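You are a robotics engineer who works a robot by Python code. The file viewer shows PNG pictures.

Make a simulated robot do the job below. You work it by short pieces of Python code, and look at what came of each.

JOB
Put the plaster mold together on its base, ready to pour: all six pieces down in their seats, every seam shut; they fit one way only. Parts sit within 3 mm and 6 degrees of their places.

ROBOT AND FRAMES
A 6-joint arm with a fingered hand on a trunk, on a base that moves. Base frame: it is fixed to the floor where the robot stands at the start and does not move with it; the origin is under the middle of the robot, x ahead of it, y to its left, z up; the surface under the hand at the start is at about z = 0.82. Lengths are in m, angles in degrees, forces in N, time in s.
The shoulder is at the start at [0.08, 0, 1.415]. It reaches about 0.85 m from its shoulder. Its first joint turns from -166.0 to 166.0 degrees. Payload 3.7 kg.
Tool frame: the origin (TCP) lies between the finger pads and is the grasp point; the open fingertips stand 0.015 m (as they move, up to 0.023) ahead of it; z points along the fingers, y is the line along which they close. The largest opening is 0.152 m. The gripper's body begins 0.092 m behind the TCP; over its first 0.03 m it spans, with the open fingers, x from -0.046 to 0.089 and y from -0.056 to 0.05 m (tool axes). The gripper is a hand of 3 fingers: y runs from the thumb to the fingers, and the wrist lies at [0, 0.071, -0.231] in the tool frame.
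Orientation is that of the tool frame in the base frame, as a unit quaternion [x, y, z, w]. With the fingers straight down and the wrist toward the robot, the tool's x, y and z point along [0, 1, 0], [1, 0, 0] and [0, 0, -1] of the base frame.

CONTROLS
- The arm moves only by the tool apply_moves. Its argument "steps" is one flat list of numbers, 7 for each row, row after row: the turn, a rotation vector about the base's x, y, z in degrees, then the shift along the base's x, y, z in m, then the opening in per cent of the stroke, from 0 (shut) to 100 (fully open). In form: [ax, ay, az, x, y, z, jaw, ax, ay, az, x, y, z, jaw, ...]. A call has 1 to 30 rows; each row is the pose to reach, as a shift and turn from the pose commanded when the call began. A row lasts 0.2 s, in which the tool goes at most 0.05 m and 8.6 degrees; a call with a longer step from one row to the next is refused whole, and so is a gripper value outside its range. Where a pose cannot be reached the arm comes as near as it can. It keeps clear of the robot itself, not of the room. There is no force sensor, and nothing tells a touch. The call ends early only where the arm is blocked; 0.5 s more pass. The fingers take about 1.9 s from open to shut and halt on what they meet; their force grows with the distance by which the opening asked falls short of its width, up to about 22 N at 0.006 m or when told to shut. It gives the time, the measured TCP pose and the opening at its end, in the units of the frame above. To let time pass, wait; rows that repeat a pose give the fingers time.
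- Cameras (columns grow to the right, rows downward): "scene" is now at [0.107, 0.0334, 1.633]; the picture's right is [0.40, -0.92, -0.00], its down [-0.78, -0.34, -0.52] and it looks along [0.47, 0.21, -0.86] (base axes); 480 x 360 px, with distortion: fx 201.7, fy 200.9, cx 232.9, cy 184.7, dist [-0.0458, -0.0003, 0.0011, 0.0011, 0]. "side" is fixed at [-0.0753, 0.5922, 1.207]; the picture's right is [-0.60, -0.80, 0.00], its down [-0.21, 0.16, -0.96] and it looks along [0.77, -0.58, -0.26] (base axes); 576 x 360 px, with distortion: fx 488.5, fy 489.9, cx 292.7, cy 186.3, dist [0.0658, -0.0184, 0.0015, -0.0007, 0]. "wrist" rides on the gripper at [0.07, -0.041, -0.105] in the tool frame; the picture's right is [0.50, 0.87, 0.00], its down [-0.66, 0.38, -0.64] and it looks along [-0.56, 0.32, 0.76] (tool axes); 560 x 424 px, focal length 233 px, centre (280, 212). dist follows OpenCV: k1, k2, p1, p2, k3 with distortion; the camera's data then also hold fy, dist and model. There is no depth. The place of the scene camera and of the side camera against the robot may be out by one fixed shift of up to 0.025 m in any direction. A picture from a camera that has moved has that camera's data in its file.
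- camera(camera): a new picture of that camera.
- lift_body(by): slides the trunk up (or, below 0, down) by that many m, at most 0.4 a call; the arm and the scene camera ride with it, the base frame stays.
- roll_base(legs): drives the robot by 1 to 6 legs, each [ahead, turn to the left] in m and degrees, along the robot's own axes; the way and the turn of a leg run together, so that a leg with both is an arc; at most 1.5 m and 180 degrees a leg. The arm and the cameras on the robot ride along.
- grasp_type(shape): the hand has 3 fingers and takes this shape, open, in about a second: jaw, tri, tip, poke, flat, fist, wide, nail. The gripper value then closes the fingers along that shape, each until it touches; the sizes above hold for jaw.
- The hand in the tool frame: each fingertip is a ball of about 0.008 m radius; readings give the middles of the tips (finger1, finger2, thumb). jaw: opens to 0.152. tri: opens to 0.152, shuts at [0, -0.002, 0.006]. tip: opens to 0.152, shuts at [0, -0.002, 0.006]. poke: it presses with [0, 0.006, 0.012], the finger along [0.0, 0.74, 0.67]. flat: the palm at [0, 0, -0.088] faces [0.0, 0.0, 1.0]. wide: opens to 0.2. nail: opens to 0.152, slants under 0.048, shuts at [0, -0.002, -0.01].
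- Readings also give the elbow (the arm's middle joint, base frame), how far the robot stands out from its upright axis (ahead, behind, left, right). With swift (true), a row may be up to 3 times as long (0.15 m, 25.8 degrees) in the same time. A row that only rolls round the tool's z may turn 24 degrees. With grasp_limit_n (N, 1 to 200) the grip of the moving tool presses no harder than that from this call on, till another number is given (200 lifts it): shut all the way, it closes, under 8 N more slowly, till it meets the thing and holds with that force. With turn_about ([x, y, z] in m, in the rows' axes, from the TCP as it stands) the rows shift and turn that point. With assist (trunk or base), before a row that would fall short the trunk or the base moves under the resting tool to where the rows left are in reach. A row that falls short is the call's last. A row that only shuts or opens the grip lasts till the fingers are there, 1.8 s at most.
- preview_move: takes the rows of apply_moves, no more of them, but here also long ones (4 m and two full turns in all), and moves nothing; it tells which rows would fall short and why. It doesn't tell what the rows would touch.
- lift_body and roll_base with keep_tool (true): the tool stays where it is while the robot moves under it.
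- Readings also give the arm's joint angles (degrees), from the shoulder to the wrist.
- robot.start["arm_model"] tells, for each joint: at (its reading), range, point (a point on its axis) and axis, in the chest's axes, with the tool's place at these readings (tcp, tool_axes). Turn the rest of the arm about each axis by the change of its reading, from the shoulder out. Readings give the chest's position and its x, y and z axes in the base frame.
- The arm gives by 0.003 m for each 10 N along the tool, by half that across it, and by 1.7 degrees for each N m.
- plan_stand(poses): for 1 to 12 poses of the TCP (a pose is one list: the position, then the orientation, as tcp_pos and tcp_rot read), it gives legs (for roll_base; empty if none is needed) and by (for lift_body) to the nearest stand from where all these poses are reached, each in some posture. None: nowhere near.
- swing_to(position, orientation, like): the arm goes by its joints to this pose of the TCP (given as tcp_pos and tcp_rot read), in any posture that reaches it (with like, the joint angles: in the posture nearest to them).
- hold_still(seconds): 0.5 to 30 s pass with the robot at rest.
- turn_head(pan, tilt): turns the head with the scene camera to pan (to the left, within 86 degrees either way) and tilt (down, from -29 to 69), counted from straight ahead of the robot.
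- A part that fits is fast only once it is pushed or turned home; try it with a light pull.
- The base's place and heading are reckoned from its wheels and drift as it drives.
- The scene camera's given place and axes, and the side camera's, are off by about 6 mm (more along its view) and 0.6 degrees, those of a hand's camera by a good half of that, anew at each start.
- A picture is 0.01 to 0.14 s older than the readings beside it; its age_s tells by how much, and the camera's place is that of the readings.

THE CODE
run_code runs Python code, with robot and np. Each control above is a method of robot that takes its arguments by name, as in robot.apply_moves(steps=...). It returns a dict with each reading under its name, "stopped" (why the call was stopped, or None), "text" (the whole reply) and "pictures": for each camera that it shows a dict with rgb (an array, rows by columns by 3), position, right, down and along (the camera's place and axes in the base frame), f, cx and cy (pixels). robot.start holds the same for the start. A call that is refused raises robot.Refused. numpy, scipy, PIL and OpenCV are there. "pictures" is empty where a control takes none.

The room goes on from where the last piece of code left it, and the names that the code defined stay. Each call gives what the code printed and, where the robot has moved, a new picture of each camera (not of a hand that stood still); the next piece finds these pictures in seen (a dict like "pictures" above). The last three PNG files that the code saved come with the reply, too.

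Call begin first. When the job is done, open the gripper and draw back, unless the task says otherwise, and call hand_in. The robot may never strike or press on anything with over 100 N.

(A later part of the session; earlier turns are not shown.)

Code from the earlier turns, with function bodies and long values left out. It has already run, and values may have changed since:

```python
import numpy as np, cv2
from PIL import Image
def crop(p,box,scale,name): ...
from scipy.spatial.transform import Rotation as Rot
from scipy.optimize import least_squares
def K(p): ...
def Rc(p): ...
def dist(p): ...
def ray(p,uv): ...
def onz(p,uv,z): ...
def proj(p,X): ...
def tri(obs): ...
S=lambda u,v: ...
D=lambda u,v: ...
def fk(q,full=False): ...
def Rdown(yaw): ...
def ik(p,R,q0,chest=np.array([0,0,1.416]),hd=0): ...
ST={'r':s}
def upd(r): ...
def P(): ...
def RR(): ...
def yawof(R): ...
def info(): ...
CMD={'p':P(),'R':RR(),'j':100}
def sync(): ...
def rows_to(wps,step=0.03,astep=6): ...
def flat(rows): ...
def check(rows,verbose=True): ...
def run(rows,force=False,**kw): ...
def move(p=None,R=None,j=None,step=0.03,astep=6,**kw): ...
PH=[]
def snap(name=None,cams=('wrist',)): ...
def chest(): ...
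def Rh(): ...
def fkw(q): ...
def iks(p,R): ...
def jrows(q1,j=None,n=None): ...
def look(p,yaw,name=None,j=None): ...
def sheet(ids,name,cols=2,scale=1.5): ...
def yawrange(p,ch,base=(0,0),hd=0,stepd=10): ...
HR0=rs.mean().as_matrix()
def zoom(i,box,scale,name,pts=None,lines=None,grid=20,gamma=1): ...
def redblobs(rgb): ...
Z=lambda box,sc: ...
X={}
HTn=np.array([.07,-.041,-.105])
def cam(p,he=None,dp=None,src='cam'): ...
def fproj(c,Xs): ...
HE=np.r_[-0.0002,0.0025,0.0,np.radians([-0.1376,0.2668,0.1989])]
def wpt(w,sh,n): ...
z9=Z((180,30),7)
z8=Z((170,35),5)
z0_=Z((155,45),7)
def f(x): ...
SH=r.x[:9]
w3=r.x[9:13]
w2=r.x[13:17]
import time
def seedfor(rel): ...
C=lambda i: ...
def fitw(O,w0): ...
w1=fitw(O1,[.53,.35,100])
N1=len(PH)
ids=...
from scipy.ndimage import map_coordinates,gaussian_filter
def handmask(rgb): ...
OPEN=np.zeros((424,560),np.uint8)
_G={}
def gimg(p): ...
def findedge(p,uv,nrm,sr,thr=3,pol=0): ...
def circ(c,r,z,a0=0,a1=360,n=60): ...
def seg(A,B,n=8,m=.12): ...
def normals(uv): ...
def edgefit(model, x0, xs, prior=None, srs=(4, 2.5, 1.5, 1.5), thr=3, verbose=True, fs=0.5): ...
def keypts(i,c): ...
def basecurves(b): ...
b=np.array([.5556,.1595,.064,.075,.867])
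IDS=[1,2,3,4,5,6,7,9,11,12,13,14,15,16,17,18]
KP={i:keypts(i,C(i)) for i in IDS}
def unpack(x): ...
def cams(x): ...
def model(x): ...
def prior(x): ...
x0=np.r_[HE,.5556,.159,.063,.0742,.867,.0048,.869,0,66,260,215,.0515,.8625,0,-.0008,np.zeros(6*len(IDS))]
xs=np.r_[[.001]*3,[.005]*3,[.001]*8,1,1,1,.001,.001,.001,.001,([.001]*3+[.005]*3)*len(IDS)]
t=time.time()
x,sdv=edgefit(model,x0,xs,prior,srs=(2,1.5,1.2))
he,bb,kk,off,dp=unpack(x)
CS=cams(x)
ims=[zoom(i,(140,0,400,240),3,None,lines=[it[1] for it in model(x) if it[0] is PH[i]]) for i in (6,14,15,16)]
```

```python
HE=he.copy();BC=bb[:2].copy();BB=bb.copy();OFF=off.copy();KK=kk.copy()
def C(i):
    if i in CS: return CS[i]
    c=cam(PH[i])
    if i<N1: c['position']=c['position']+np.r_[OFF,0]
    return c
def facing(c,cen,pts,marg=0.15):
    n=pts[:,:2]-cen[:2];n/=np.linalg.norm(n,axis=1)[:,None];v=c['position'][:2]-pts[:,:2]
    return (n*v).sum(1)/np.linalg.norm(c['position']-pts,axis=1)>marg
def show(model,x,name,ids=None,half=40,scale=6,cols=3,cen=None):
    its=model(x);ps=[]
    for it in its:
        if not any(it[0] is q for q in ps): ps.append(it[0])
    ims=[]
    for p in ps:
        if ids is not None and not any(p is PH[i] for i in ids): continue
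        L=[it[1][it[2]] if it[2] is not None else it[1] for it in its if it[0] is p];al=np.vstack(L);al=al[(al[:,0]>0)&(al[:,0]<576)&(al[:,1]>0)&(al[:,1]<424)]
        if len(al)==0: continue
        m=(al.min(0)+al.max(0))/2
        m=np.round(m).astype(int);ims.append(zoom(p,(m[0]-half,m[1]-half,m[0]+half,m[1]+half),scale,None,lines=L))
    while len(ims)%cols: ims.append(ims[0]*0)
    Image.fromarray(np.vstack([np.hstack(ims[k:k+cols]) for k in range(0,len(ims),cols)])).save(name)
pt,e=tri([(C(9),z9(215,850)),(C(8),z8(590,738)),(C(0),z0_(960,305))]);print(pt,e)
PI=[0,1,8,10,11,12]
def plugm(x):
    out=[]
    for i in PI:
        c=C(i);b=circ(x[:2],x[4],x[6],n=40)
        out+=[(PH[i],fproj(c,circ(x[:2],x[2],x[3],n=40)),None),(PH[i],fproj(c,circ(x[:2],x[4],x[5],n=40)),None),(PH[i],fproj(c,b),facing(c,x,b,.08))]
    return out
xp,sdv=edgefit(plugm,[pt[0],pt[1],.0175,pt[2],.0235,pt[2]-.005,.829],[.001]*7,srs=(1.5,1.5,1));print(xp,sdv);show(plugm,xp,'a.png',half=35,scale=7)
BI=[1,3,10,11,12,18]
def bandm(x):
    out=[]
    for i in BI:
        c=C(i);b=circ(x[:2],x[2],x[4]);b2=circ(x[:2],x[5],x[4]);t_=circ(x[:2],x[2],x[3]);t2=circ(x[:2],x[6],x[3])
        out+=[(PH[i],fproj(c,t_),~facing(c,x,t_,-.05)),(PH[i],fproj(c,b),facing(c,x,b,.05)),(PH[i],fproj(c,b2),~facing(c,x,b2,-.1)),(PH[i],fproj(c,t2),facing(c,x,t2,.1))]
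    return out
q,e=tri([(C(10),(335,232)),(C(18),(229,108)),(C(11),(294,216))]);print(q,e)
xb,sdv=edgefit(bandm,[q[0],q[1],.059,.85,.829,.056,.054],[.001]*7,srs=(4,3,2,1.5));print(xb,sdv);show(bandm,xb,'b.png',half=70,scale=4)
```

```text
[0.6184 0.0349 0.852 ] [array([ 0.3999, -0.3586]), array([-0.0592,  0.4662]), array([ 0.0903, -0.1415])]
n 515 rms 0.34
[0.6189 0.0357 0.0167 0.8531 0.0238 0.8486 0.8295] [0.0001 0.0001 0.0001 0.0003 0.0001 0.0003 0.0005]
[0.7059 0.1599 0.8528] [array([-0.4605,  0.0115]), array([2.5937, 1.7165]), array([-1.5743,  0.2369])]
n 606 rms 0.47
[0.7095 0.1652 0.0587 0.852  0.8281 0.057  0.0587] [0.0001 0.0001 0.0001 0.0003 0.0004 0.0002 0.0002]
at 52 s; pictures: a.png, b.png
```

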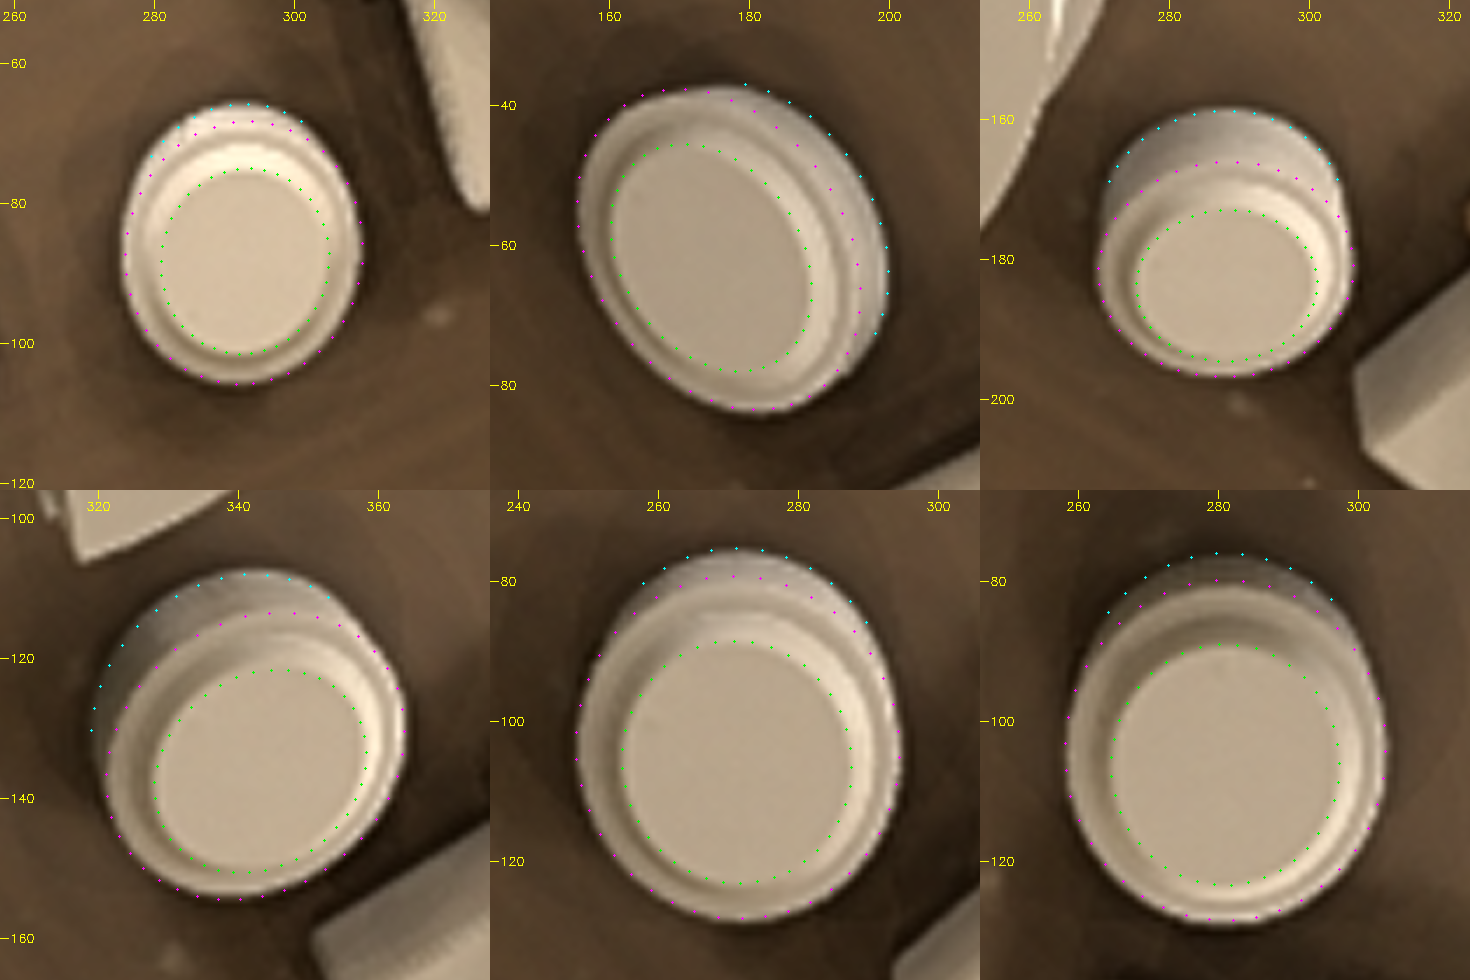

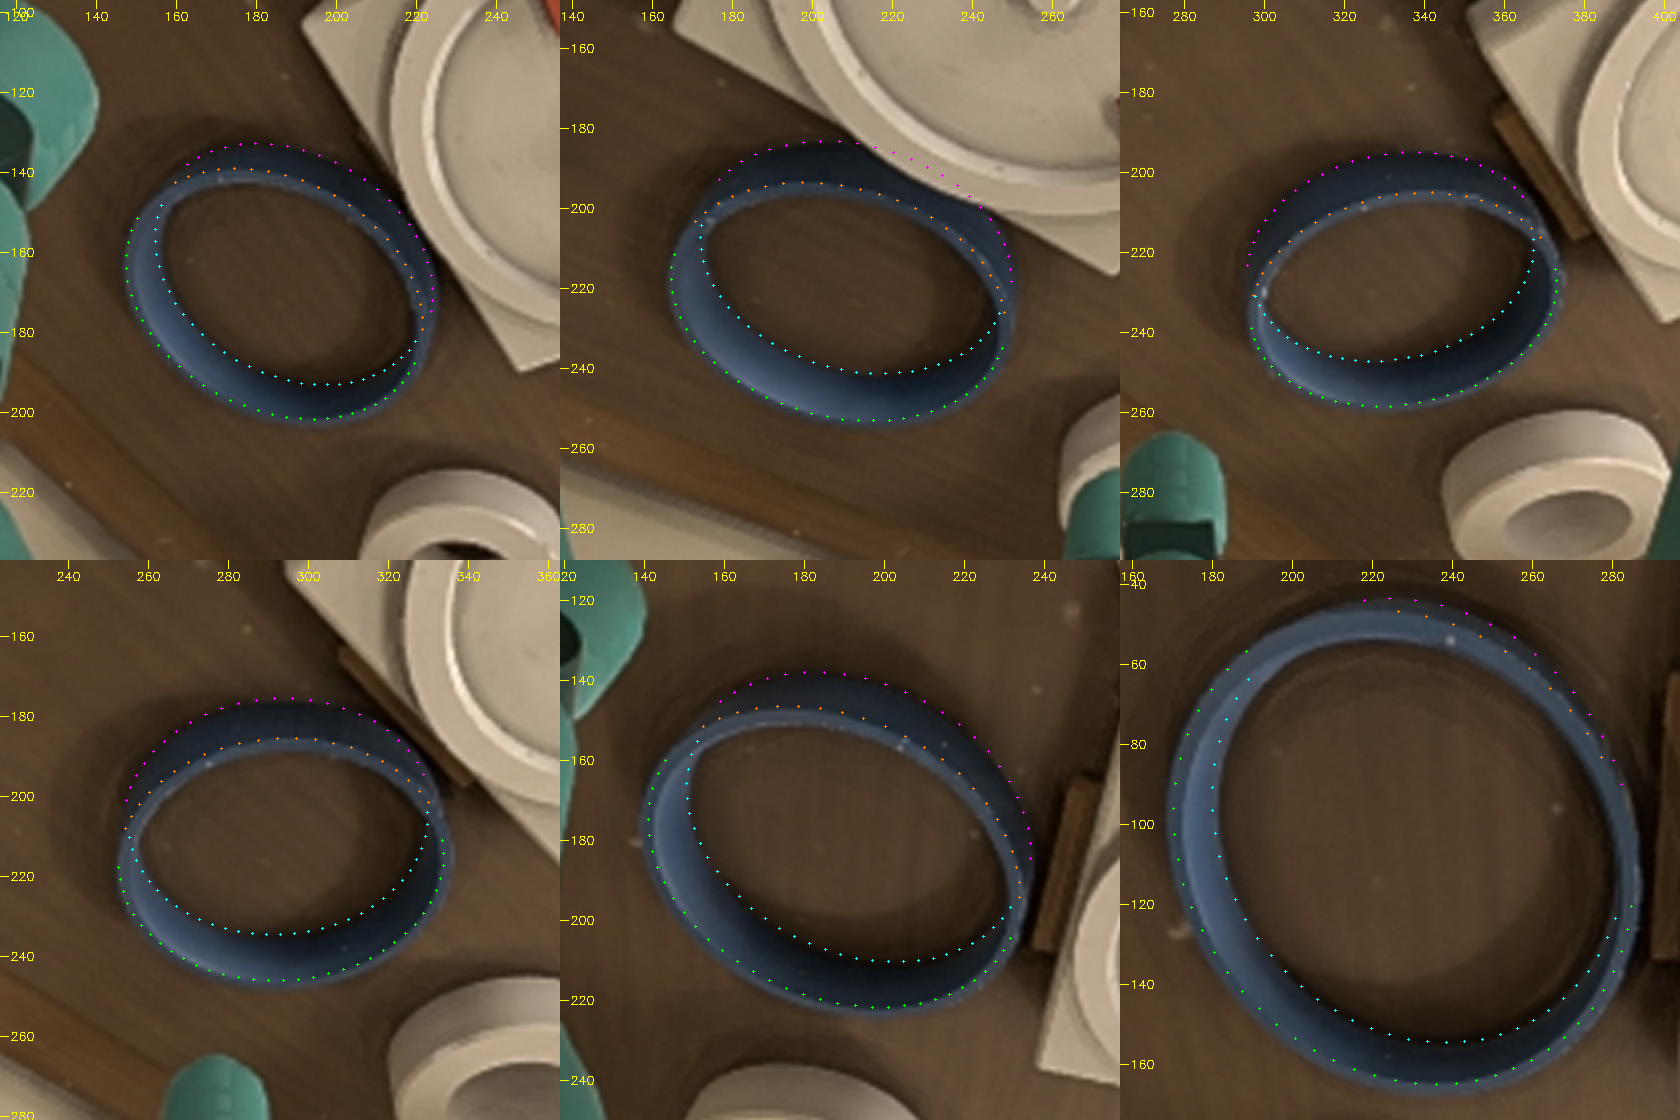

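```python
move([.619,.036,1.0],165)
JT={}
sid=[]
for j in (60,45,32,25,17):
    r=move(None,None,j);upd(robot.hold_still(seconds=0.5));JT[j]=ST['r']['fingertips'];print(j,ST['r']['finger_gap'],JT[j]);sid+=snap('jaw%d'%j,('wrist','side'))
print(sid)
ims=[zoom(i,(230,40,370,200),4,None) for i in sid[1::2]]+[cv2.resize(PH[sid[-2]]['rgb'],(560,640))]
Image.fromarray(np.vstack([np.hstack(ims[:3]),np.hstack(ims[3:])])).save('a.png')
sheet(sid[0:8:2],'b.png')
```

```text
60 0.0921 [[0.0466, 0.0271, 0.0058], [-0.0461, 0.0269, 0.0055], [0.0, -0.0549, 0.0068]]
45 0.0684 [[0.0365, 0.0206, 0.0056], [-0.0366, 0.0211, 0.0061], [0.0004, -0.0434, 0.0065]]
32 0.0482 [[0.0277, 0.0156, 0.0061], [-0.0285, 0.0165, 0.0056], [0.0008, -0.0328, 0.0066]]
25 0.0379 [[0.0222, 0.0124, 0.006], [-0.0233, 0.0136, 0.0058], [-0.0005, -0.0272, 0.0054]]
17 0.0274 [[0.0176, 0.0095, 0.0064], [-0.0178, 0.0096, 0.006], [0.0006, -0.0209, 0.006]]
[19, 20, 21, 22, 23, 24, 25, 26, 27, 28]
at 62 s; pictures: scene, wrist, side, a.png, b.png
```

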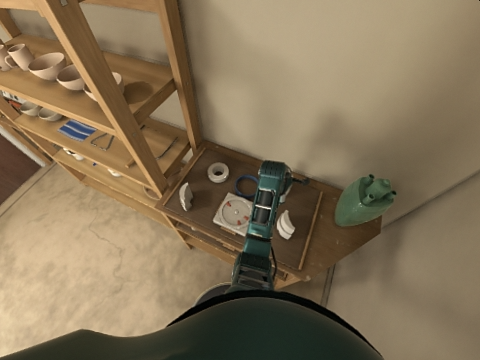

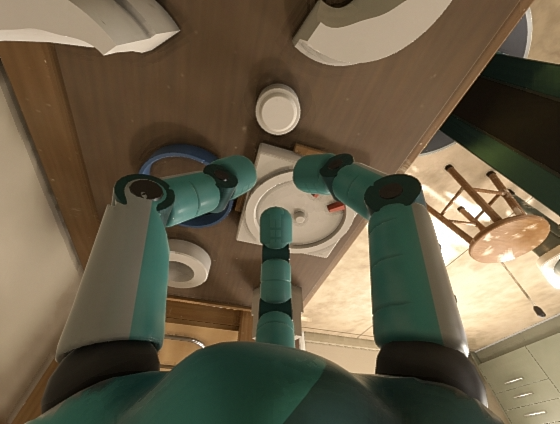

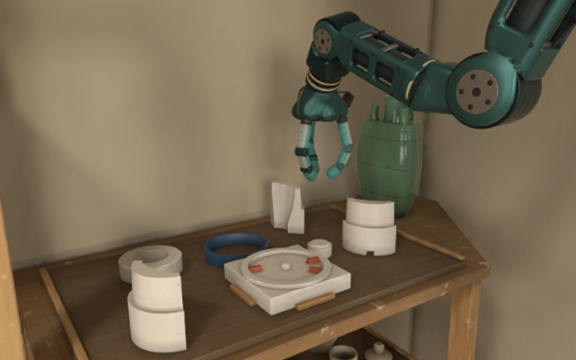

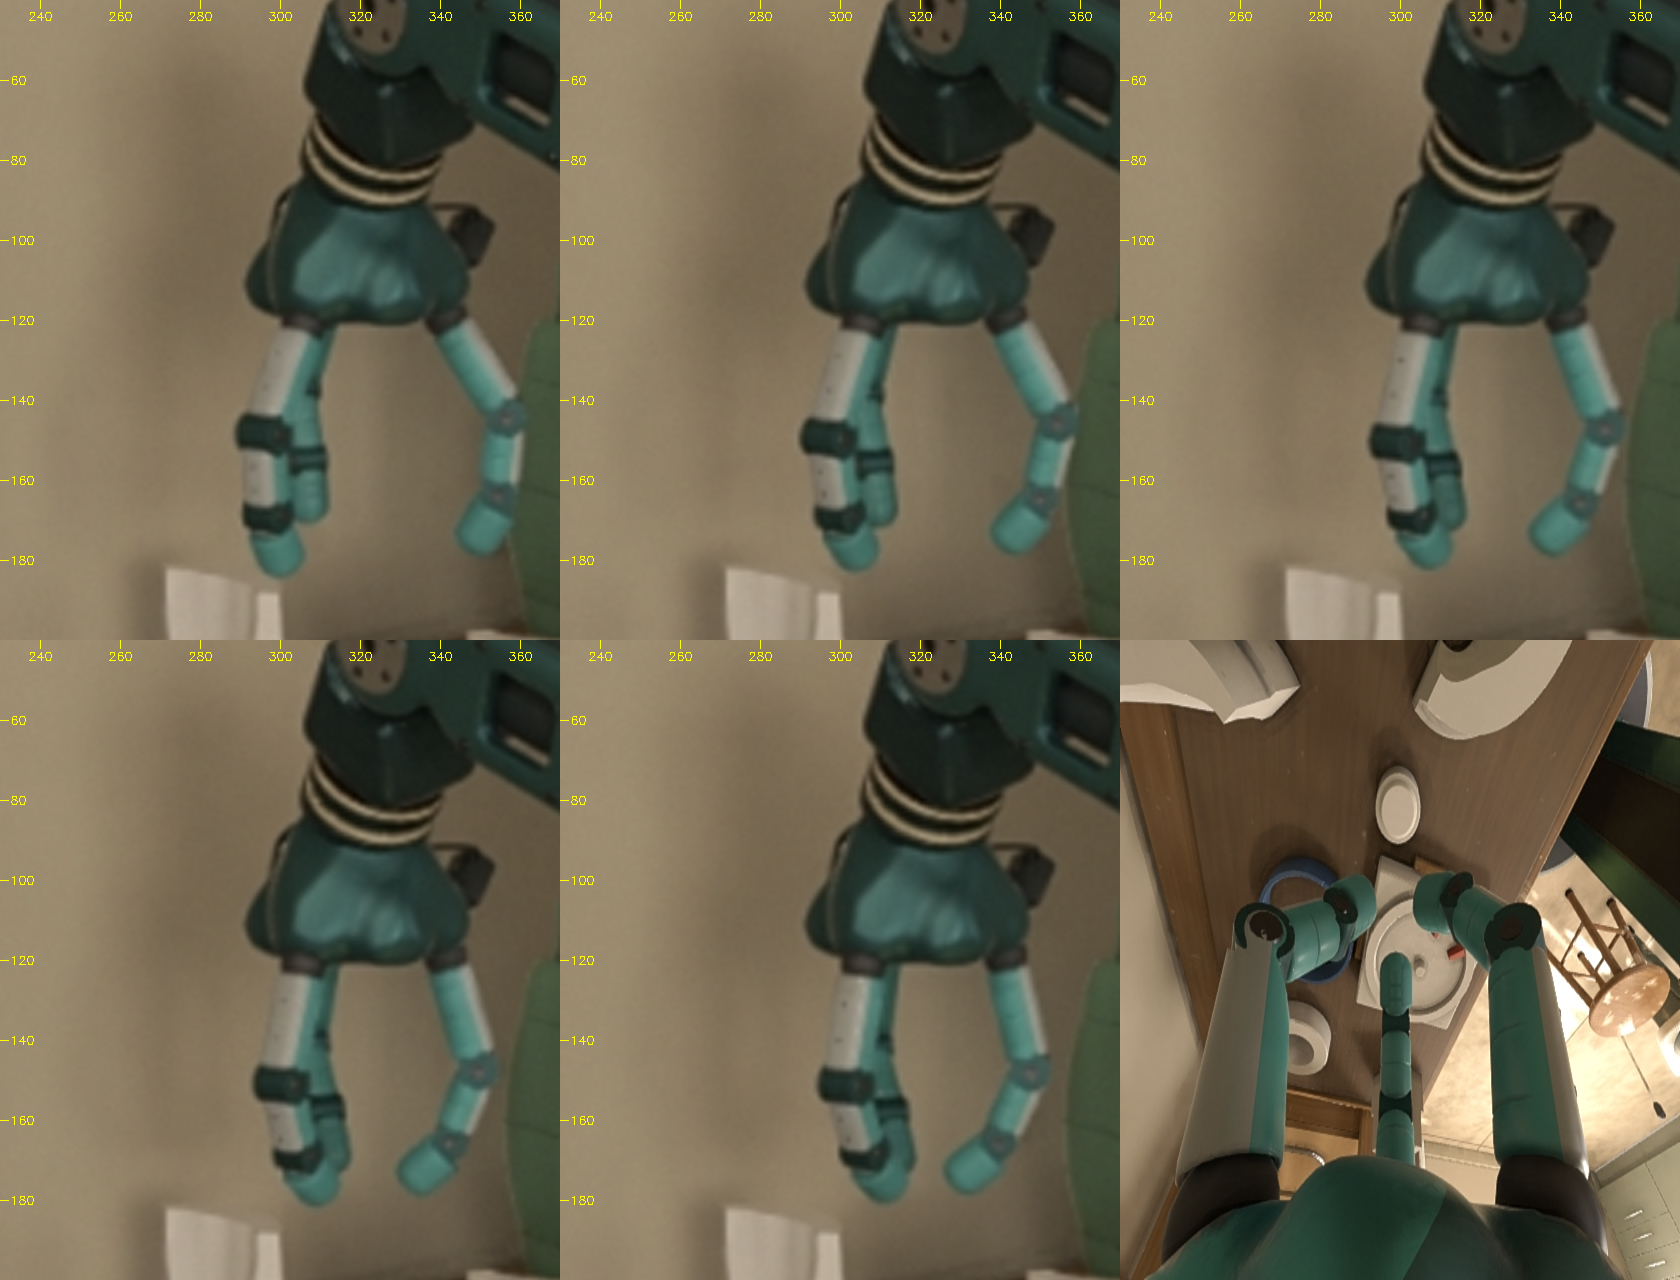

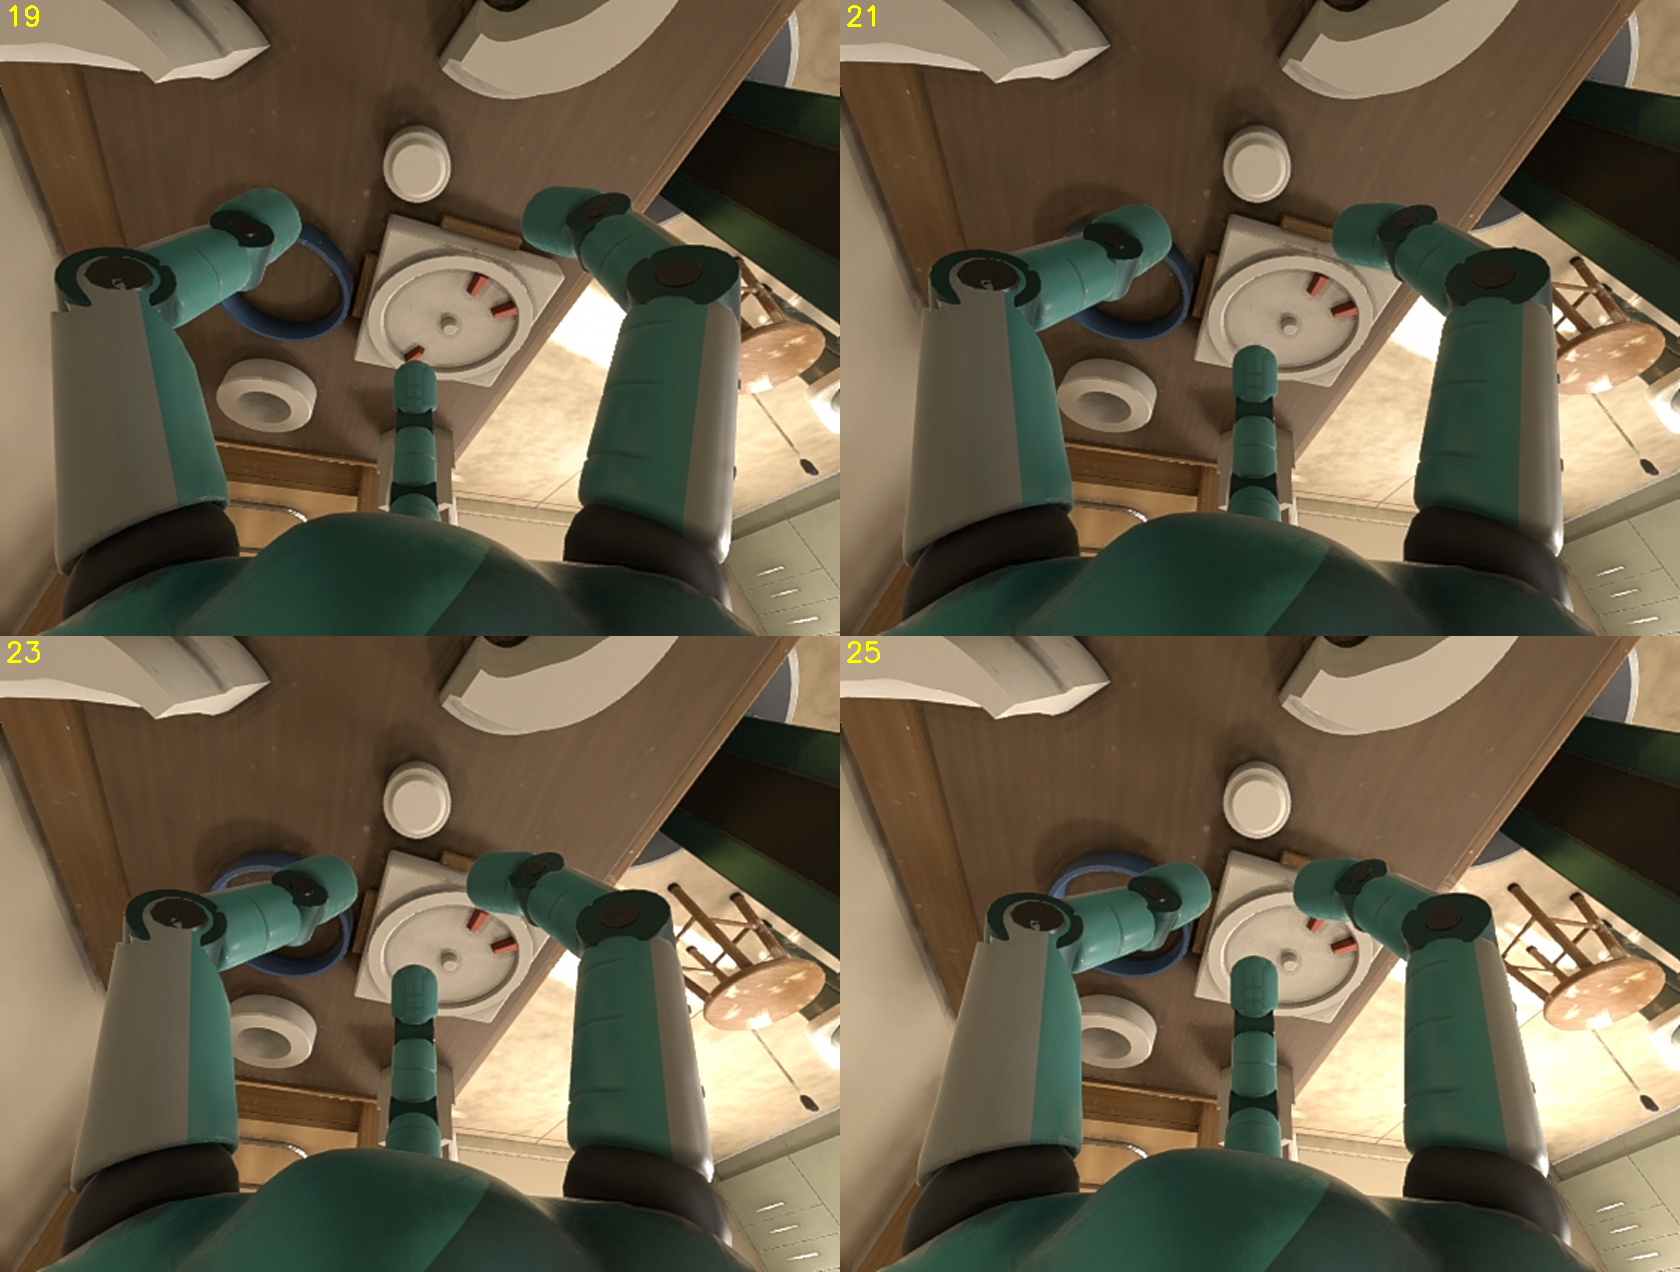

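```python
def toolcam(p):
    R=HR0@Rot.from_rotvec(HE[3:]).as_matrix()
    return dict(position=HTn+HE[:3],right=R[:,0],down=R[:,1],along=R[:,2],f=p['f'],cx=p['cx'],cy=p['cy'],rgb=p['rgb'],R=R)
def ball(c,X_,r):
    v=X_-c['position'];v/=np.linalg.norm(v);a=np.cross(v,[0,1,0]);a/=np.linalg.norm(a);b=np.cross(v,a);t=np.linspace(0,2*np.pi,40)[:,None]
    return fproj(c,X_+r*(a*np.cos(t)+b*np.sin(t)))
ims=[]
for i,rad in ((19,.0543),(27,.0209)):
    tc=toolcam(PH[i]);tips=[np.array([rad*np.cos(a),rad*np.sin(a),.006]) for a in np.radians([30,150,270])]
    ims.append(zoom(i,(130,110,410,280),5,None,lines=[ball(tc,t_,.008) for t_ in tips]))
Image.fromarray(np.vstack(ims)).save('a.png')
# wall model with occlusion by sampling
RIN=lambda d: np.interp(np.abs(d),[0,12,25,35,45,52,60],[.0342,.0338,.033,.0338,.0362,.0384,.0402])
def wall_inside(L,sh):
    z0,Ht,Hs,Rt,Ru,Rl,Rb,rt,rb=sh
    r=np.hypot(L[...,0],L[...,1]);d=np.degrees(np.arctan2(L[...,1],L[...,0]));z=L[...,2];e=.0006
    Ro=np.where(z>Hs-e,Ru+(Rt-Ru)*(z-Hs)/(Ht-Hs),Rb)
    ri=rb+(RIN(d)-rb)*np.interp(z,[0,.019,.04,.06,.08,.101],[0,0,.45,.8,.97,1])
    return (z>e)&(z<Ht-e)&(r<Ro-e)&(r>ri+e)&(r*np.sin(np.radians(60-np.abs(d)))>e)&(np.abs(d)<60)
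def wall_local(sh):
    z0,Ht,Hs,Rt,Ru,Rl,Rb,rt,rb=sh;o=(0,0);cv=[circ(o,Rt,Ht,-57,57,24),circ(o,Rl,Hs,-57,57,20),circ(o,Rb,0,-57,57,20),circ(o,rb,0,-53,53,10)]
    for sg in(1,-1):
        u=np.array([.5,sg*.8660254,0]);Q=lambda r,z:u*r+[0,0,z]
        cv+=[seg(Q(rt,Ht),Q(Rt,Ht),5,.2),seg(Q(Rt,Ht),Q(Ru,Hs)),seg(Q(Rl,Hs),Q(Rb,0)),seg(Q(Rb,0),Q(rb,0))]
    return cv
def wpose(w,sh=None):
    sh=SH if sh is None else sh
    R=Rot.from_euler('z',w[2],degrees=True).as_matrix();t=np.array([w[0],w[1],sh[0]])
    if len(w)==6: t[2]=w[3];R=Rot.from_rotvec(np.radians([w[4],w[5],0])).as_matrix()@R
    return R,t
def visible(c,pts,poses,sh):
    v=c['position']-pts;v/=np.linalg.norm(v,axis=1)[:,None];S_=pts[:,None]+v[:,None]*np.arange(.002,.2,.002)[None,:,None]
    ok=np.ones(len(pts),bool)
    for R,t in poses: ok&=~wall_inside((S_-t)@R,sh).any(1)
    return ok
def wallitems(p,c,w,sh,others=(),cache=None,key=None):
    R,t=wpose(w,sh);cv=[L@R.T+t for L in wall_local(sh)]
    if cache is None or key not in cache:
        vis=[visible(c,q,[(R,t)]+list(others),sh)&(((q-c['position'])@c['along'])>.02) for q in cv]
        if cache is not None: cache[key]=vis
    else: vis=cache[key]
    return [(p,fproj(c,q),v) for q,v in zip(cv,vis)]
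VW={0:[1,2,4,13,17,18],1:[0,8,10,11],2:[0,8,9,10,11]}
cache={}
def wm(x):
    out=[]
    for k in range(3):
        for i in VW[k]: out+=wallitems(PH[i],C(i),x[9+3*k:12+3*k],x[:9],cache=cache,key=(k,i))
    return out
x,sdv=edgefit(wm,np.r_[SH,w1[:3],w2[:3],w3[:3]],[.001]*9+[.001,.001,1]*3,prior=lambda x:[(x[7]-.0402)*3000],srs=(2.5,1.5,1.2));print(x,sdv)
SH=x[:9];WP={1:x[9:12],2:x[12:15],3:x[15:18]}
show(lambda x:[it for i in (0,8,9) for it in wallitems(PH[i],C(i),WP[3],SH)],x,'b.png',half=80,scale=3.5)
```

```text
n 1144 rms 0.31
[  0.8307   0.0994   0.0552   0.0518   0.0539   0.0596   0.0599   0.0402   0.0241   0.5382   0.3621 109.5793   0.7688   0.031  279.0406   0.5969
  -0.081  126.366 ] [0.0003 0.0002 0.0003 0.0001 0.0002 0.0001 0.0001 0.0002 0.0002 0.0001 0.0002 0.1669 0.0002 0.0001 0.1701 0.0001 0.0001 0.0912]
at 62 s; pictures: a.png, b.png
```

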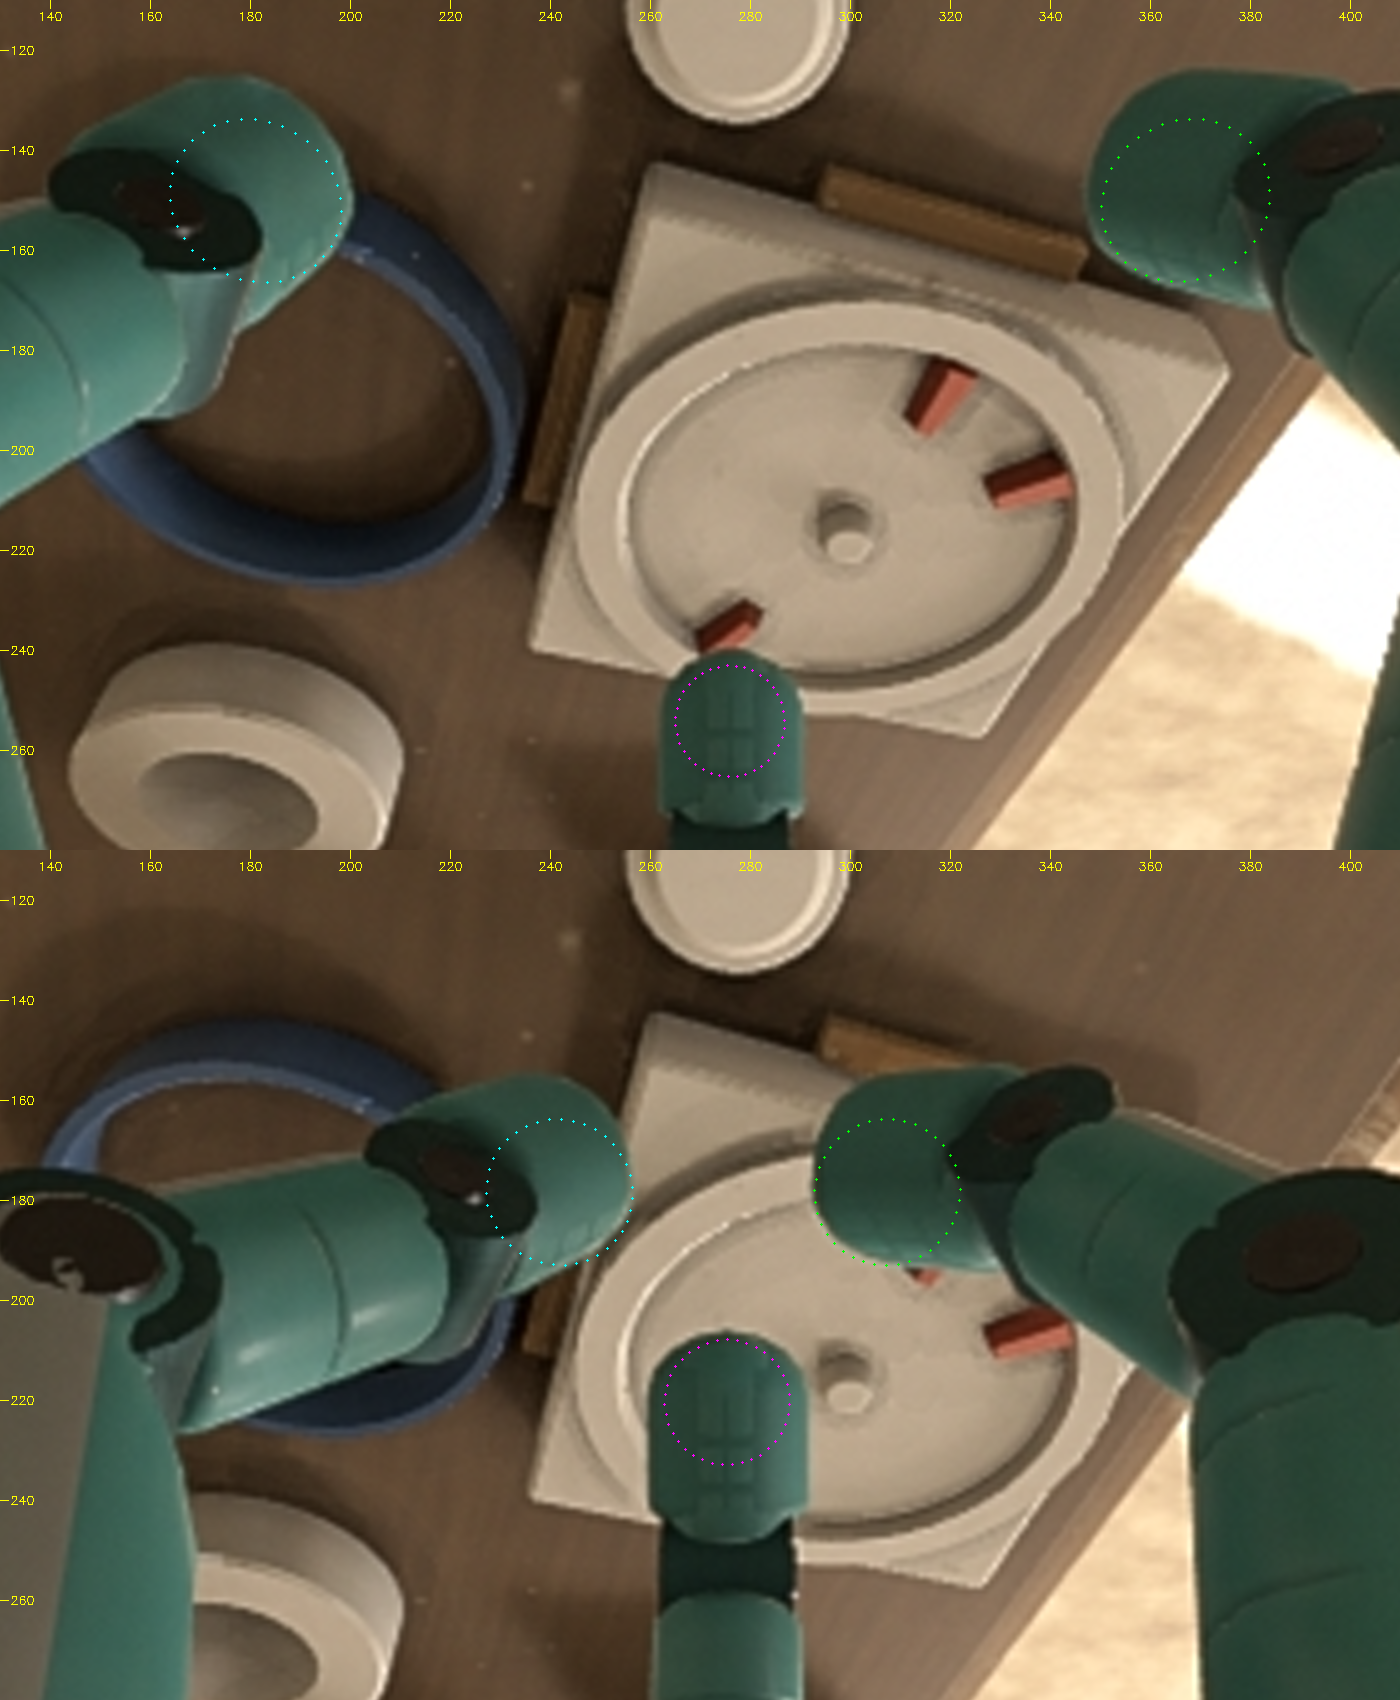

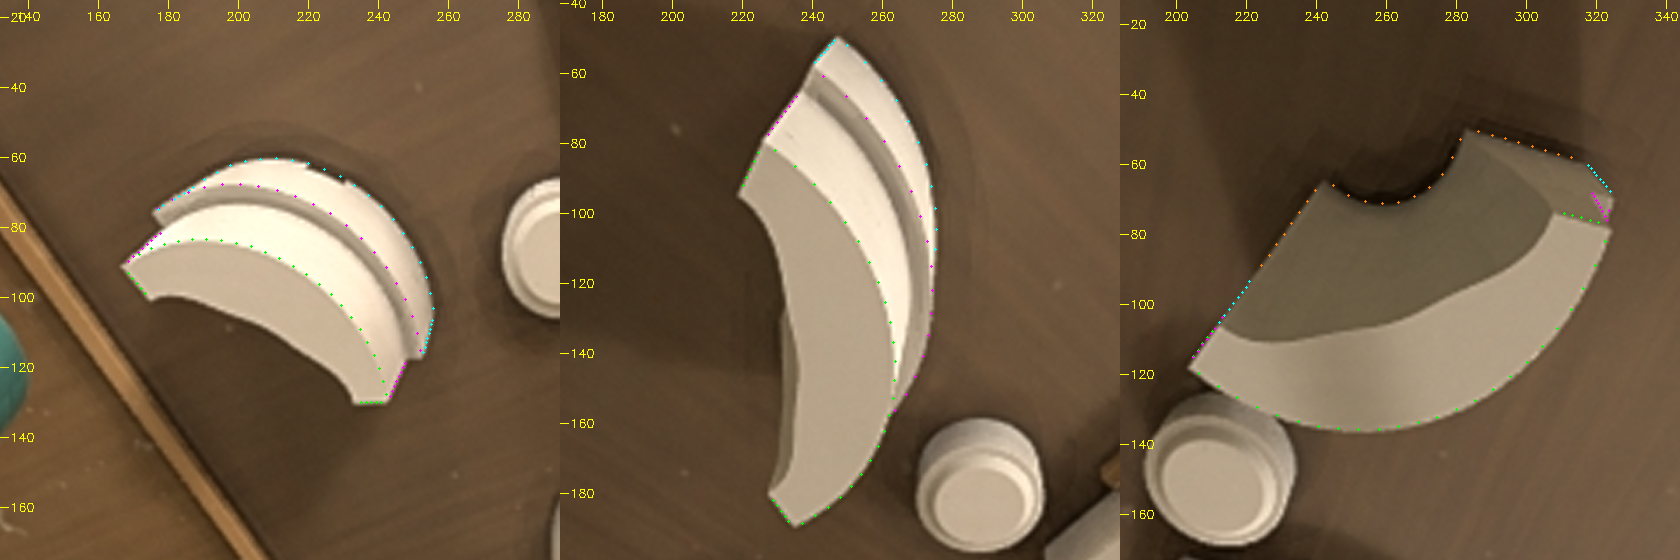

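```python
U=lambda a:np.array([np.cos(np.radians(a)),np.sin(np.radians(a))])
q=onz(C(9),[z9(*u) for u in [(896,305),(870,355),(830,398),(770,432),(700,463),(640,497),(570,526),(500,541),(420,554),(340,565),(270,556),(228,533)]],SH[0]+SH[1])
d=q[:,:2]-WP[3][:2];print(np.c_[np.degrees(np.arctan2(d[:,1],d[:,0]))%360-WP[3][2],np.hypot(*d.T)].T)
print('vase',tri([(C(0),(165,190)),(C(8),(18,80))]) )
print(onz(C(0),[(165,190),(195,215),(203,245)],.90))
ZG=SH[0]+SH[1]-0.020+0.006;RHO=0.0468;print(ZG)
def feas(p,yaw,ch=None):
    ch=chest() if ch is None else np.r_[chest()[:2],ch];rel=yaw-np.degrees(np.arctan2(p[1],p[0]-.169))
    q,e=ik(p,Rdown(yaw),seedfor(rel),ch);return ('%4d %3d %4d %4d'%(q[1],q[3],q[5],q[6]) if e<5e-4 else '       --        ')
for xy in ((.60,-.05),(.61,-.05),(.62,-.05),(.63,-.05)):
    print(xy,[feas([*xy,ZG+.008],y) for y in (30,35,40,45,50)],[feas([*xy,ZG],y) for y in (35,45,160,165)])
```

```text
[[ 59.5485  52.9445  45.758   36.9024  25.2364  12.7053  -1.8587 -15.7289 -30.4068 -42.7647 -52.5426 -58.8983]
 [  0.0407   0.0399   0.0381   0.0348   0.0315   0.0306   0.0304   0.0308   0.0331   0.037    0.0399   0.0406]]
vase (array([ 0.6609, -0.2141,  0.8952]), [array([-0.4063,  0.6807]), array([2.285 , 0.0492])])
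[[ 0.6582 -0.2084  0.9   ]
 [ 0.7223 -0.1985  0.9   ]
 [ 0.7932 -0.2346  0.9   ]]
0.9161042652871114
(0.6, -0.05) ['       --        ', '  37  45 -114  -39', '  35  47 -113  -44', '  34  49 -112  -49', '  33  52 -111  -54'] ['  37  42 -112  -38', '  35  46 -110  -48', '  11  86  -59 -161', '  10  86  -58 -168']
(0.61, -0.05) ['  41  36 -112  -33', '  40  38 -111  -38', '  39  41 -111  -43', '  37  44 -110  -48', '  36  46 -108  -52'] ['  41  34 -108  -37', '  38  40 -107  -46', '  12  83  -58 -161', '  12  84  -57 -168']
(0.62, -0.05) ['  46  25 -106  -31', '  44  30 -107  -36', '  42  33 -107  -41', '  41  37 -107  -46', '  39  40 -106  -51'] ['  47  22 -103  -34', '  42  33 -104  -44', '  14  81  -57 -160', '  14  81  -56 -167']
(0.63, -0.05) ['       --        ', '       --        ', '  49  20 -100  -38', '  45  27 -102  -44', '  43  32 -102  -49'] ['       --        ', '  49  17  -96  -40', '  16  78  -57 -160', '  16  79  -56 -167']
at 62 s; pictures: none, as the robot has not moved
```

```python
RHO=0.0454
RIN=lambda d: np.interp(np.abs(d),[0,13,25,31,37,45,53,60],[.0304,.0306,.0315,.033,.0348,.0379,.0399,.0406])
def gpos(w): return w[:2]+RHO*U(w[2])
g=gpos(WP[3]);print(g)
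move([*g,.99],WP[3][2],36)
move([*g,.95],step=.02);upd(robot.hold_still(seconds=.5));info()
move([*g,ZG],step=.012);upd(robot.hold_still(seconds=.5));info();i=snap('pre')[0]
zoom(i,(150,60,410,300),4,'a.png',lines=[it[1][it[2]] for it in wallitems(PH[i],C(i),WP[3],SH)])
```

```text
[ 0.57   -0.0445]
t 65.6 tcp [ 0.5697 -0.0452  0.9474] yaw 126.47 z [ 0.0019  0.0006 -1.    ] gap 0.0556 q [-1.9, 10.3, 0.0, 94.8, -32.4, -81.2, -126.3] chest [0.0896, -0.0005, 1.4747]
t 67.0 tcp [ 0.5685 -0.0448  0.9149] yaw 126.47 z [ 0.0019  0.0006 -1.    ] gap 0.0556 q [-2.0, 10.0, 0.0, 87.9, -33.3, -75.1, -122.3] chest [0.0894, -0.0005, 1.4747]
at 67 s; pictures: scene, wrist, side, a.png
```

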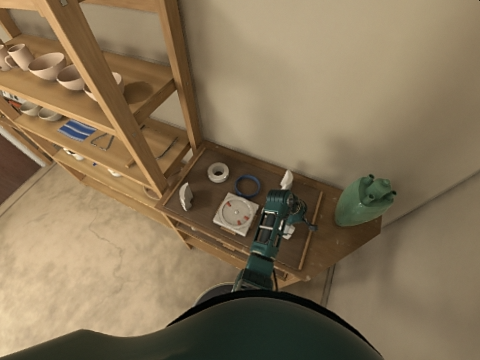

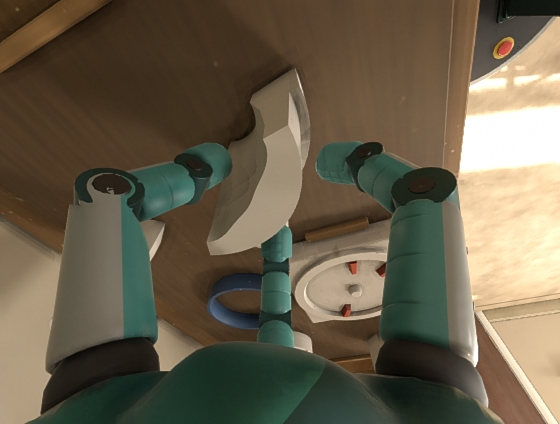

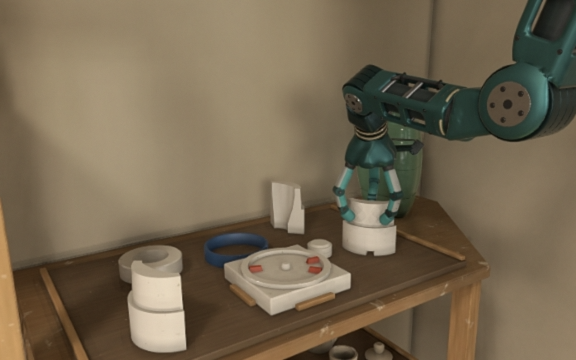

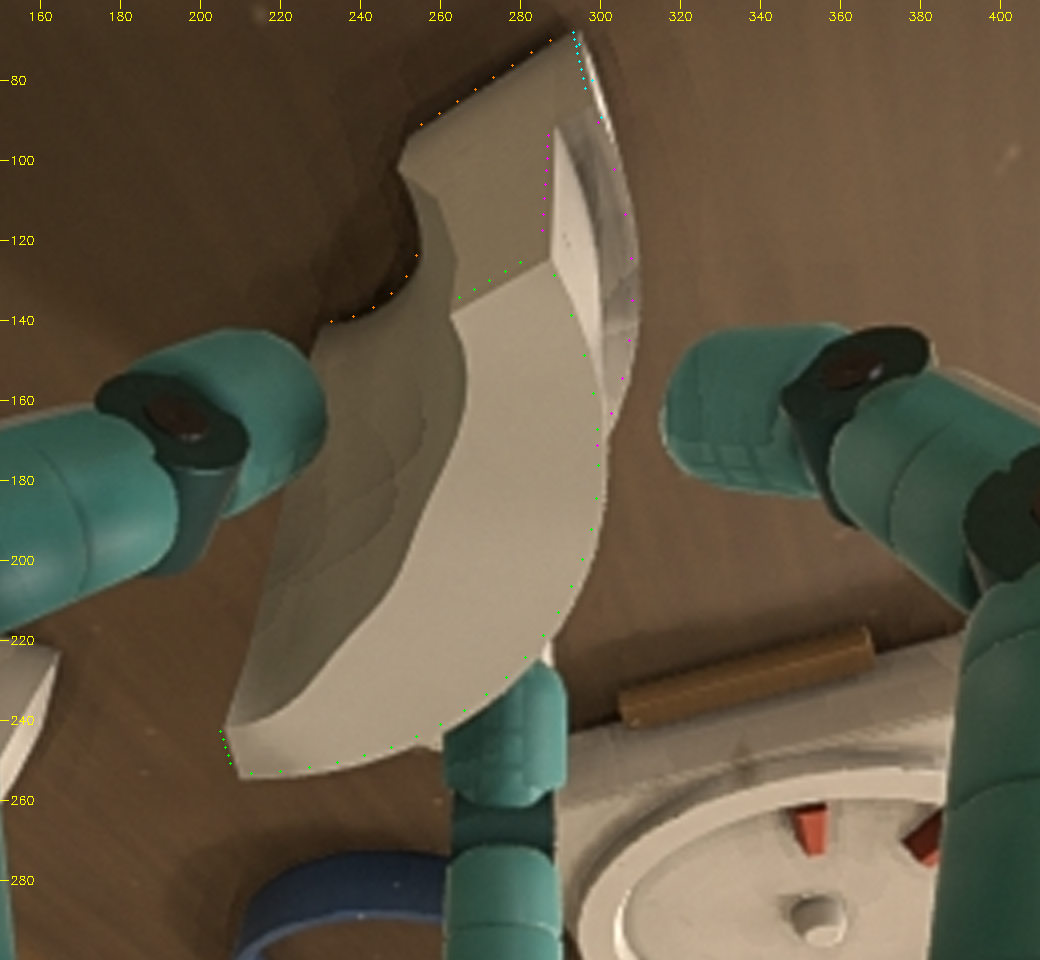

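```python
def grip(j,**kw):
    r=run([(CMD['p'],CMD['R'],j)],**kw);upd(robot.hold_still(seconds=.5));print('gap',ST['r']['finger_gap'],ST['r']['fingertips'])
def wall_in_tool(i,R0,t0,free6=True,srs=(4,2.5,1.5,1.2),name=None):
    # wall pose in the tool frame from one wrist picture
    tc=toolcam(PH[i]);cv=wall_local(SH);cv.append(np.array([[*(RIN(d)*U(d)),SH[1]] for d in np.linspace(-54,54,19)]))
    def pose(x): return Rot.from_rotvec(x[3:]).as_matrix()@R0, t0+x[:3]+R0@PIV-Rot.from_rotvec(x[3:]).as_matrix()@R0@PIV
    vis=[visible(tc,L@R0.T+t0,[(R0,t0)],SH) for L in cv]
    def m(x):
        R,t=pose(x);return [(PH[i],fproj(tc,L@R.T+t),v) for L,v in zip(cv,vis)]
    x,sd_=edgefit(m,np.zeros(6),[.001]*3+[.01]*3,prior=lambda x:np.r_[x[:3]/.004,x[3:]/.05]*.5,srs=srs)
    if name: show(m,x,name,half=130,scale=4,cols=1)
    print('shift',x[:3],'rot',np.degrees(x[3:]),'sd',sd_[:3],np.degrees(sd_[3:]))
    return pose(x)
PIV=np.array([RHO,0,.08])
def toolpose(i):
    p=PH[i];Rt=Rc(p)@HR0.T;return Rt,0.5*(p['position']-Rt@HTn+p['tp'])
def to_tool(i,R,t):
    Rt,tp=toolpose(i);return Rt.T@R,Rt.T@(t-tp)
def to_world(i,R,t):
    Rt,tp=toolpose(i);return Rt@R,Rt@t+tp
def desc(R,t): return 'axis foot %s th %.2f tilt %s'%(t,np.degrees(np.arctan2(R[1,0],R[0,0]))%360,np.degrees(R[:2,2]))
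H=wall_in_tool(i,*to_tool(i,*wpose(WP[3])));print(desc(*to_world(i,*H)))
grip(25);grip(0);i1=snap()[0];H1=wall_in_tool(i1,*H);print(desc(*to_world(i1,*H1)))
move([*g,ZG+.012],step=.004);upd(robot.hold_still(seconds=.5));info();print(ST['r']['fingertips']);i2=snap()[0];H2=wall_in_tool(i2,*H1,name='a.png');print(desc(*to_world(i2,*H2)))
```

```text
n 89 rms 0.35
shift [ 0.0004  0.0007 -0.0015] rot [-0.2504  0.359   0.1441] sd [0.0001 0.0001 0.0003] [0.0878 0.1239 0.1588]
axis foot [ 0.5955 -0.0808  0.832 ] th 126.22 tilt [0.4376 0.0117]
gap 0.0379 [[0.0232, 0.0134, 0.0058], [-0.0234, 0.0136, 0.0065], [-0.0006, -0.0273, 0.0061]]
gap 0.0278 [[0.0173, 0.0098, 0.0052], [-0.0166, 0.0102, 0.0051], [0.0005, -0.0222, 0.0063]]
n 78 rms 0.34
shift [-0.     -0.0008 -0.0005] rot [-0.8622 -0.048  -0.2077] sd [0.0002 0.0001 0.0002] [0.0978 0.1375 0.1327]
axis foot [ 0.5956 -0.0806  0.8314] th 126.43 tilt [ 0.8874 -0.6548]
t 72.3 tcp [ 0.5692 -0.0443  0.9276] yaw 126.47 z [ 0.0019  0.0006 -1.    ] gap 0.0268 q [-2.0, 9.8, 0.0, 90.7, -32.9, -77.5, -123.8] chest [0.0898, -0.0006, 1.4747]
[[0.0098, 0.0047, 0.001], [-0.0091, 0.0048, 0.0005], [0.0008, -0.0277, 0.0072]]
n 13 rms 0.35
shift [-0.003  -0.0003  0.0013] rot [ 1.7371 -0.5924  2.1329] sd [0.0006 0.0014 0.0032] [0.2707 0.4387 1.1464]
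axis foot [ 0.5992 -0.0809  0.8434] th 124.20 tilt [-0.6135  0.269 ]
at 72 s; pictures: scene, wrist, side, a.png
```

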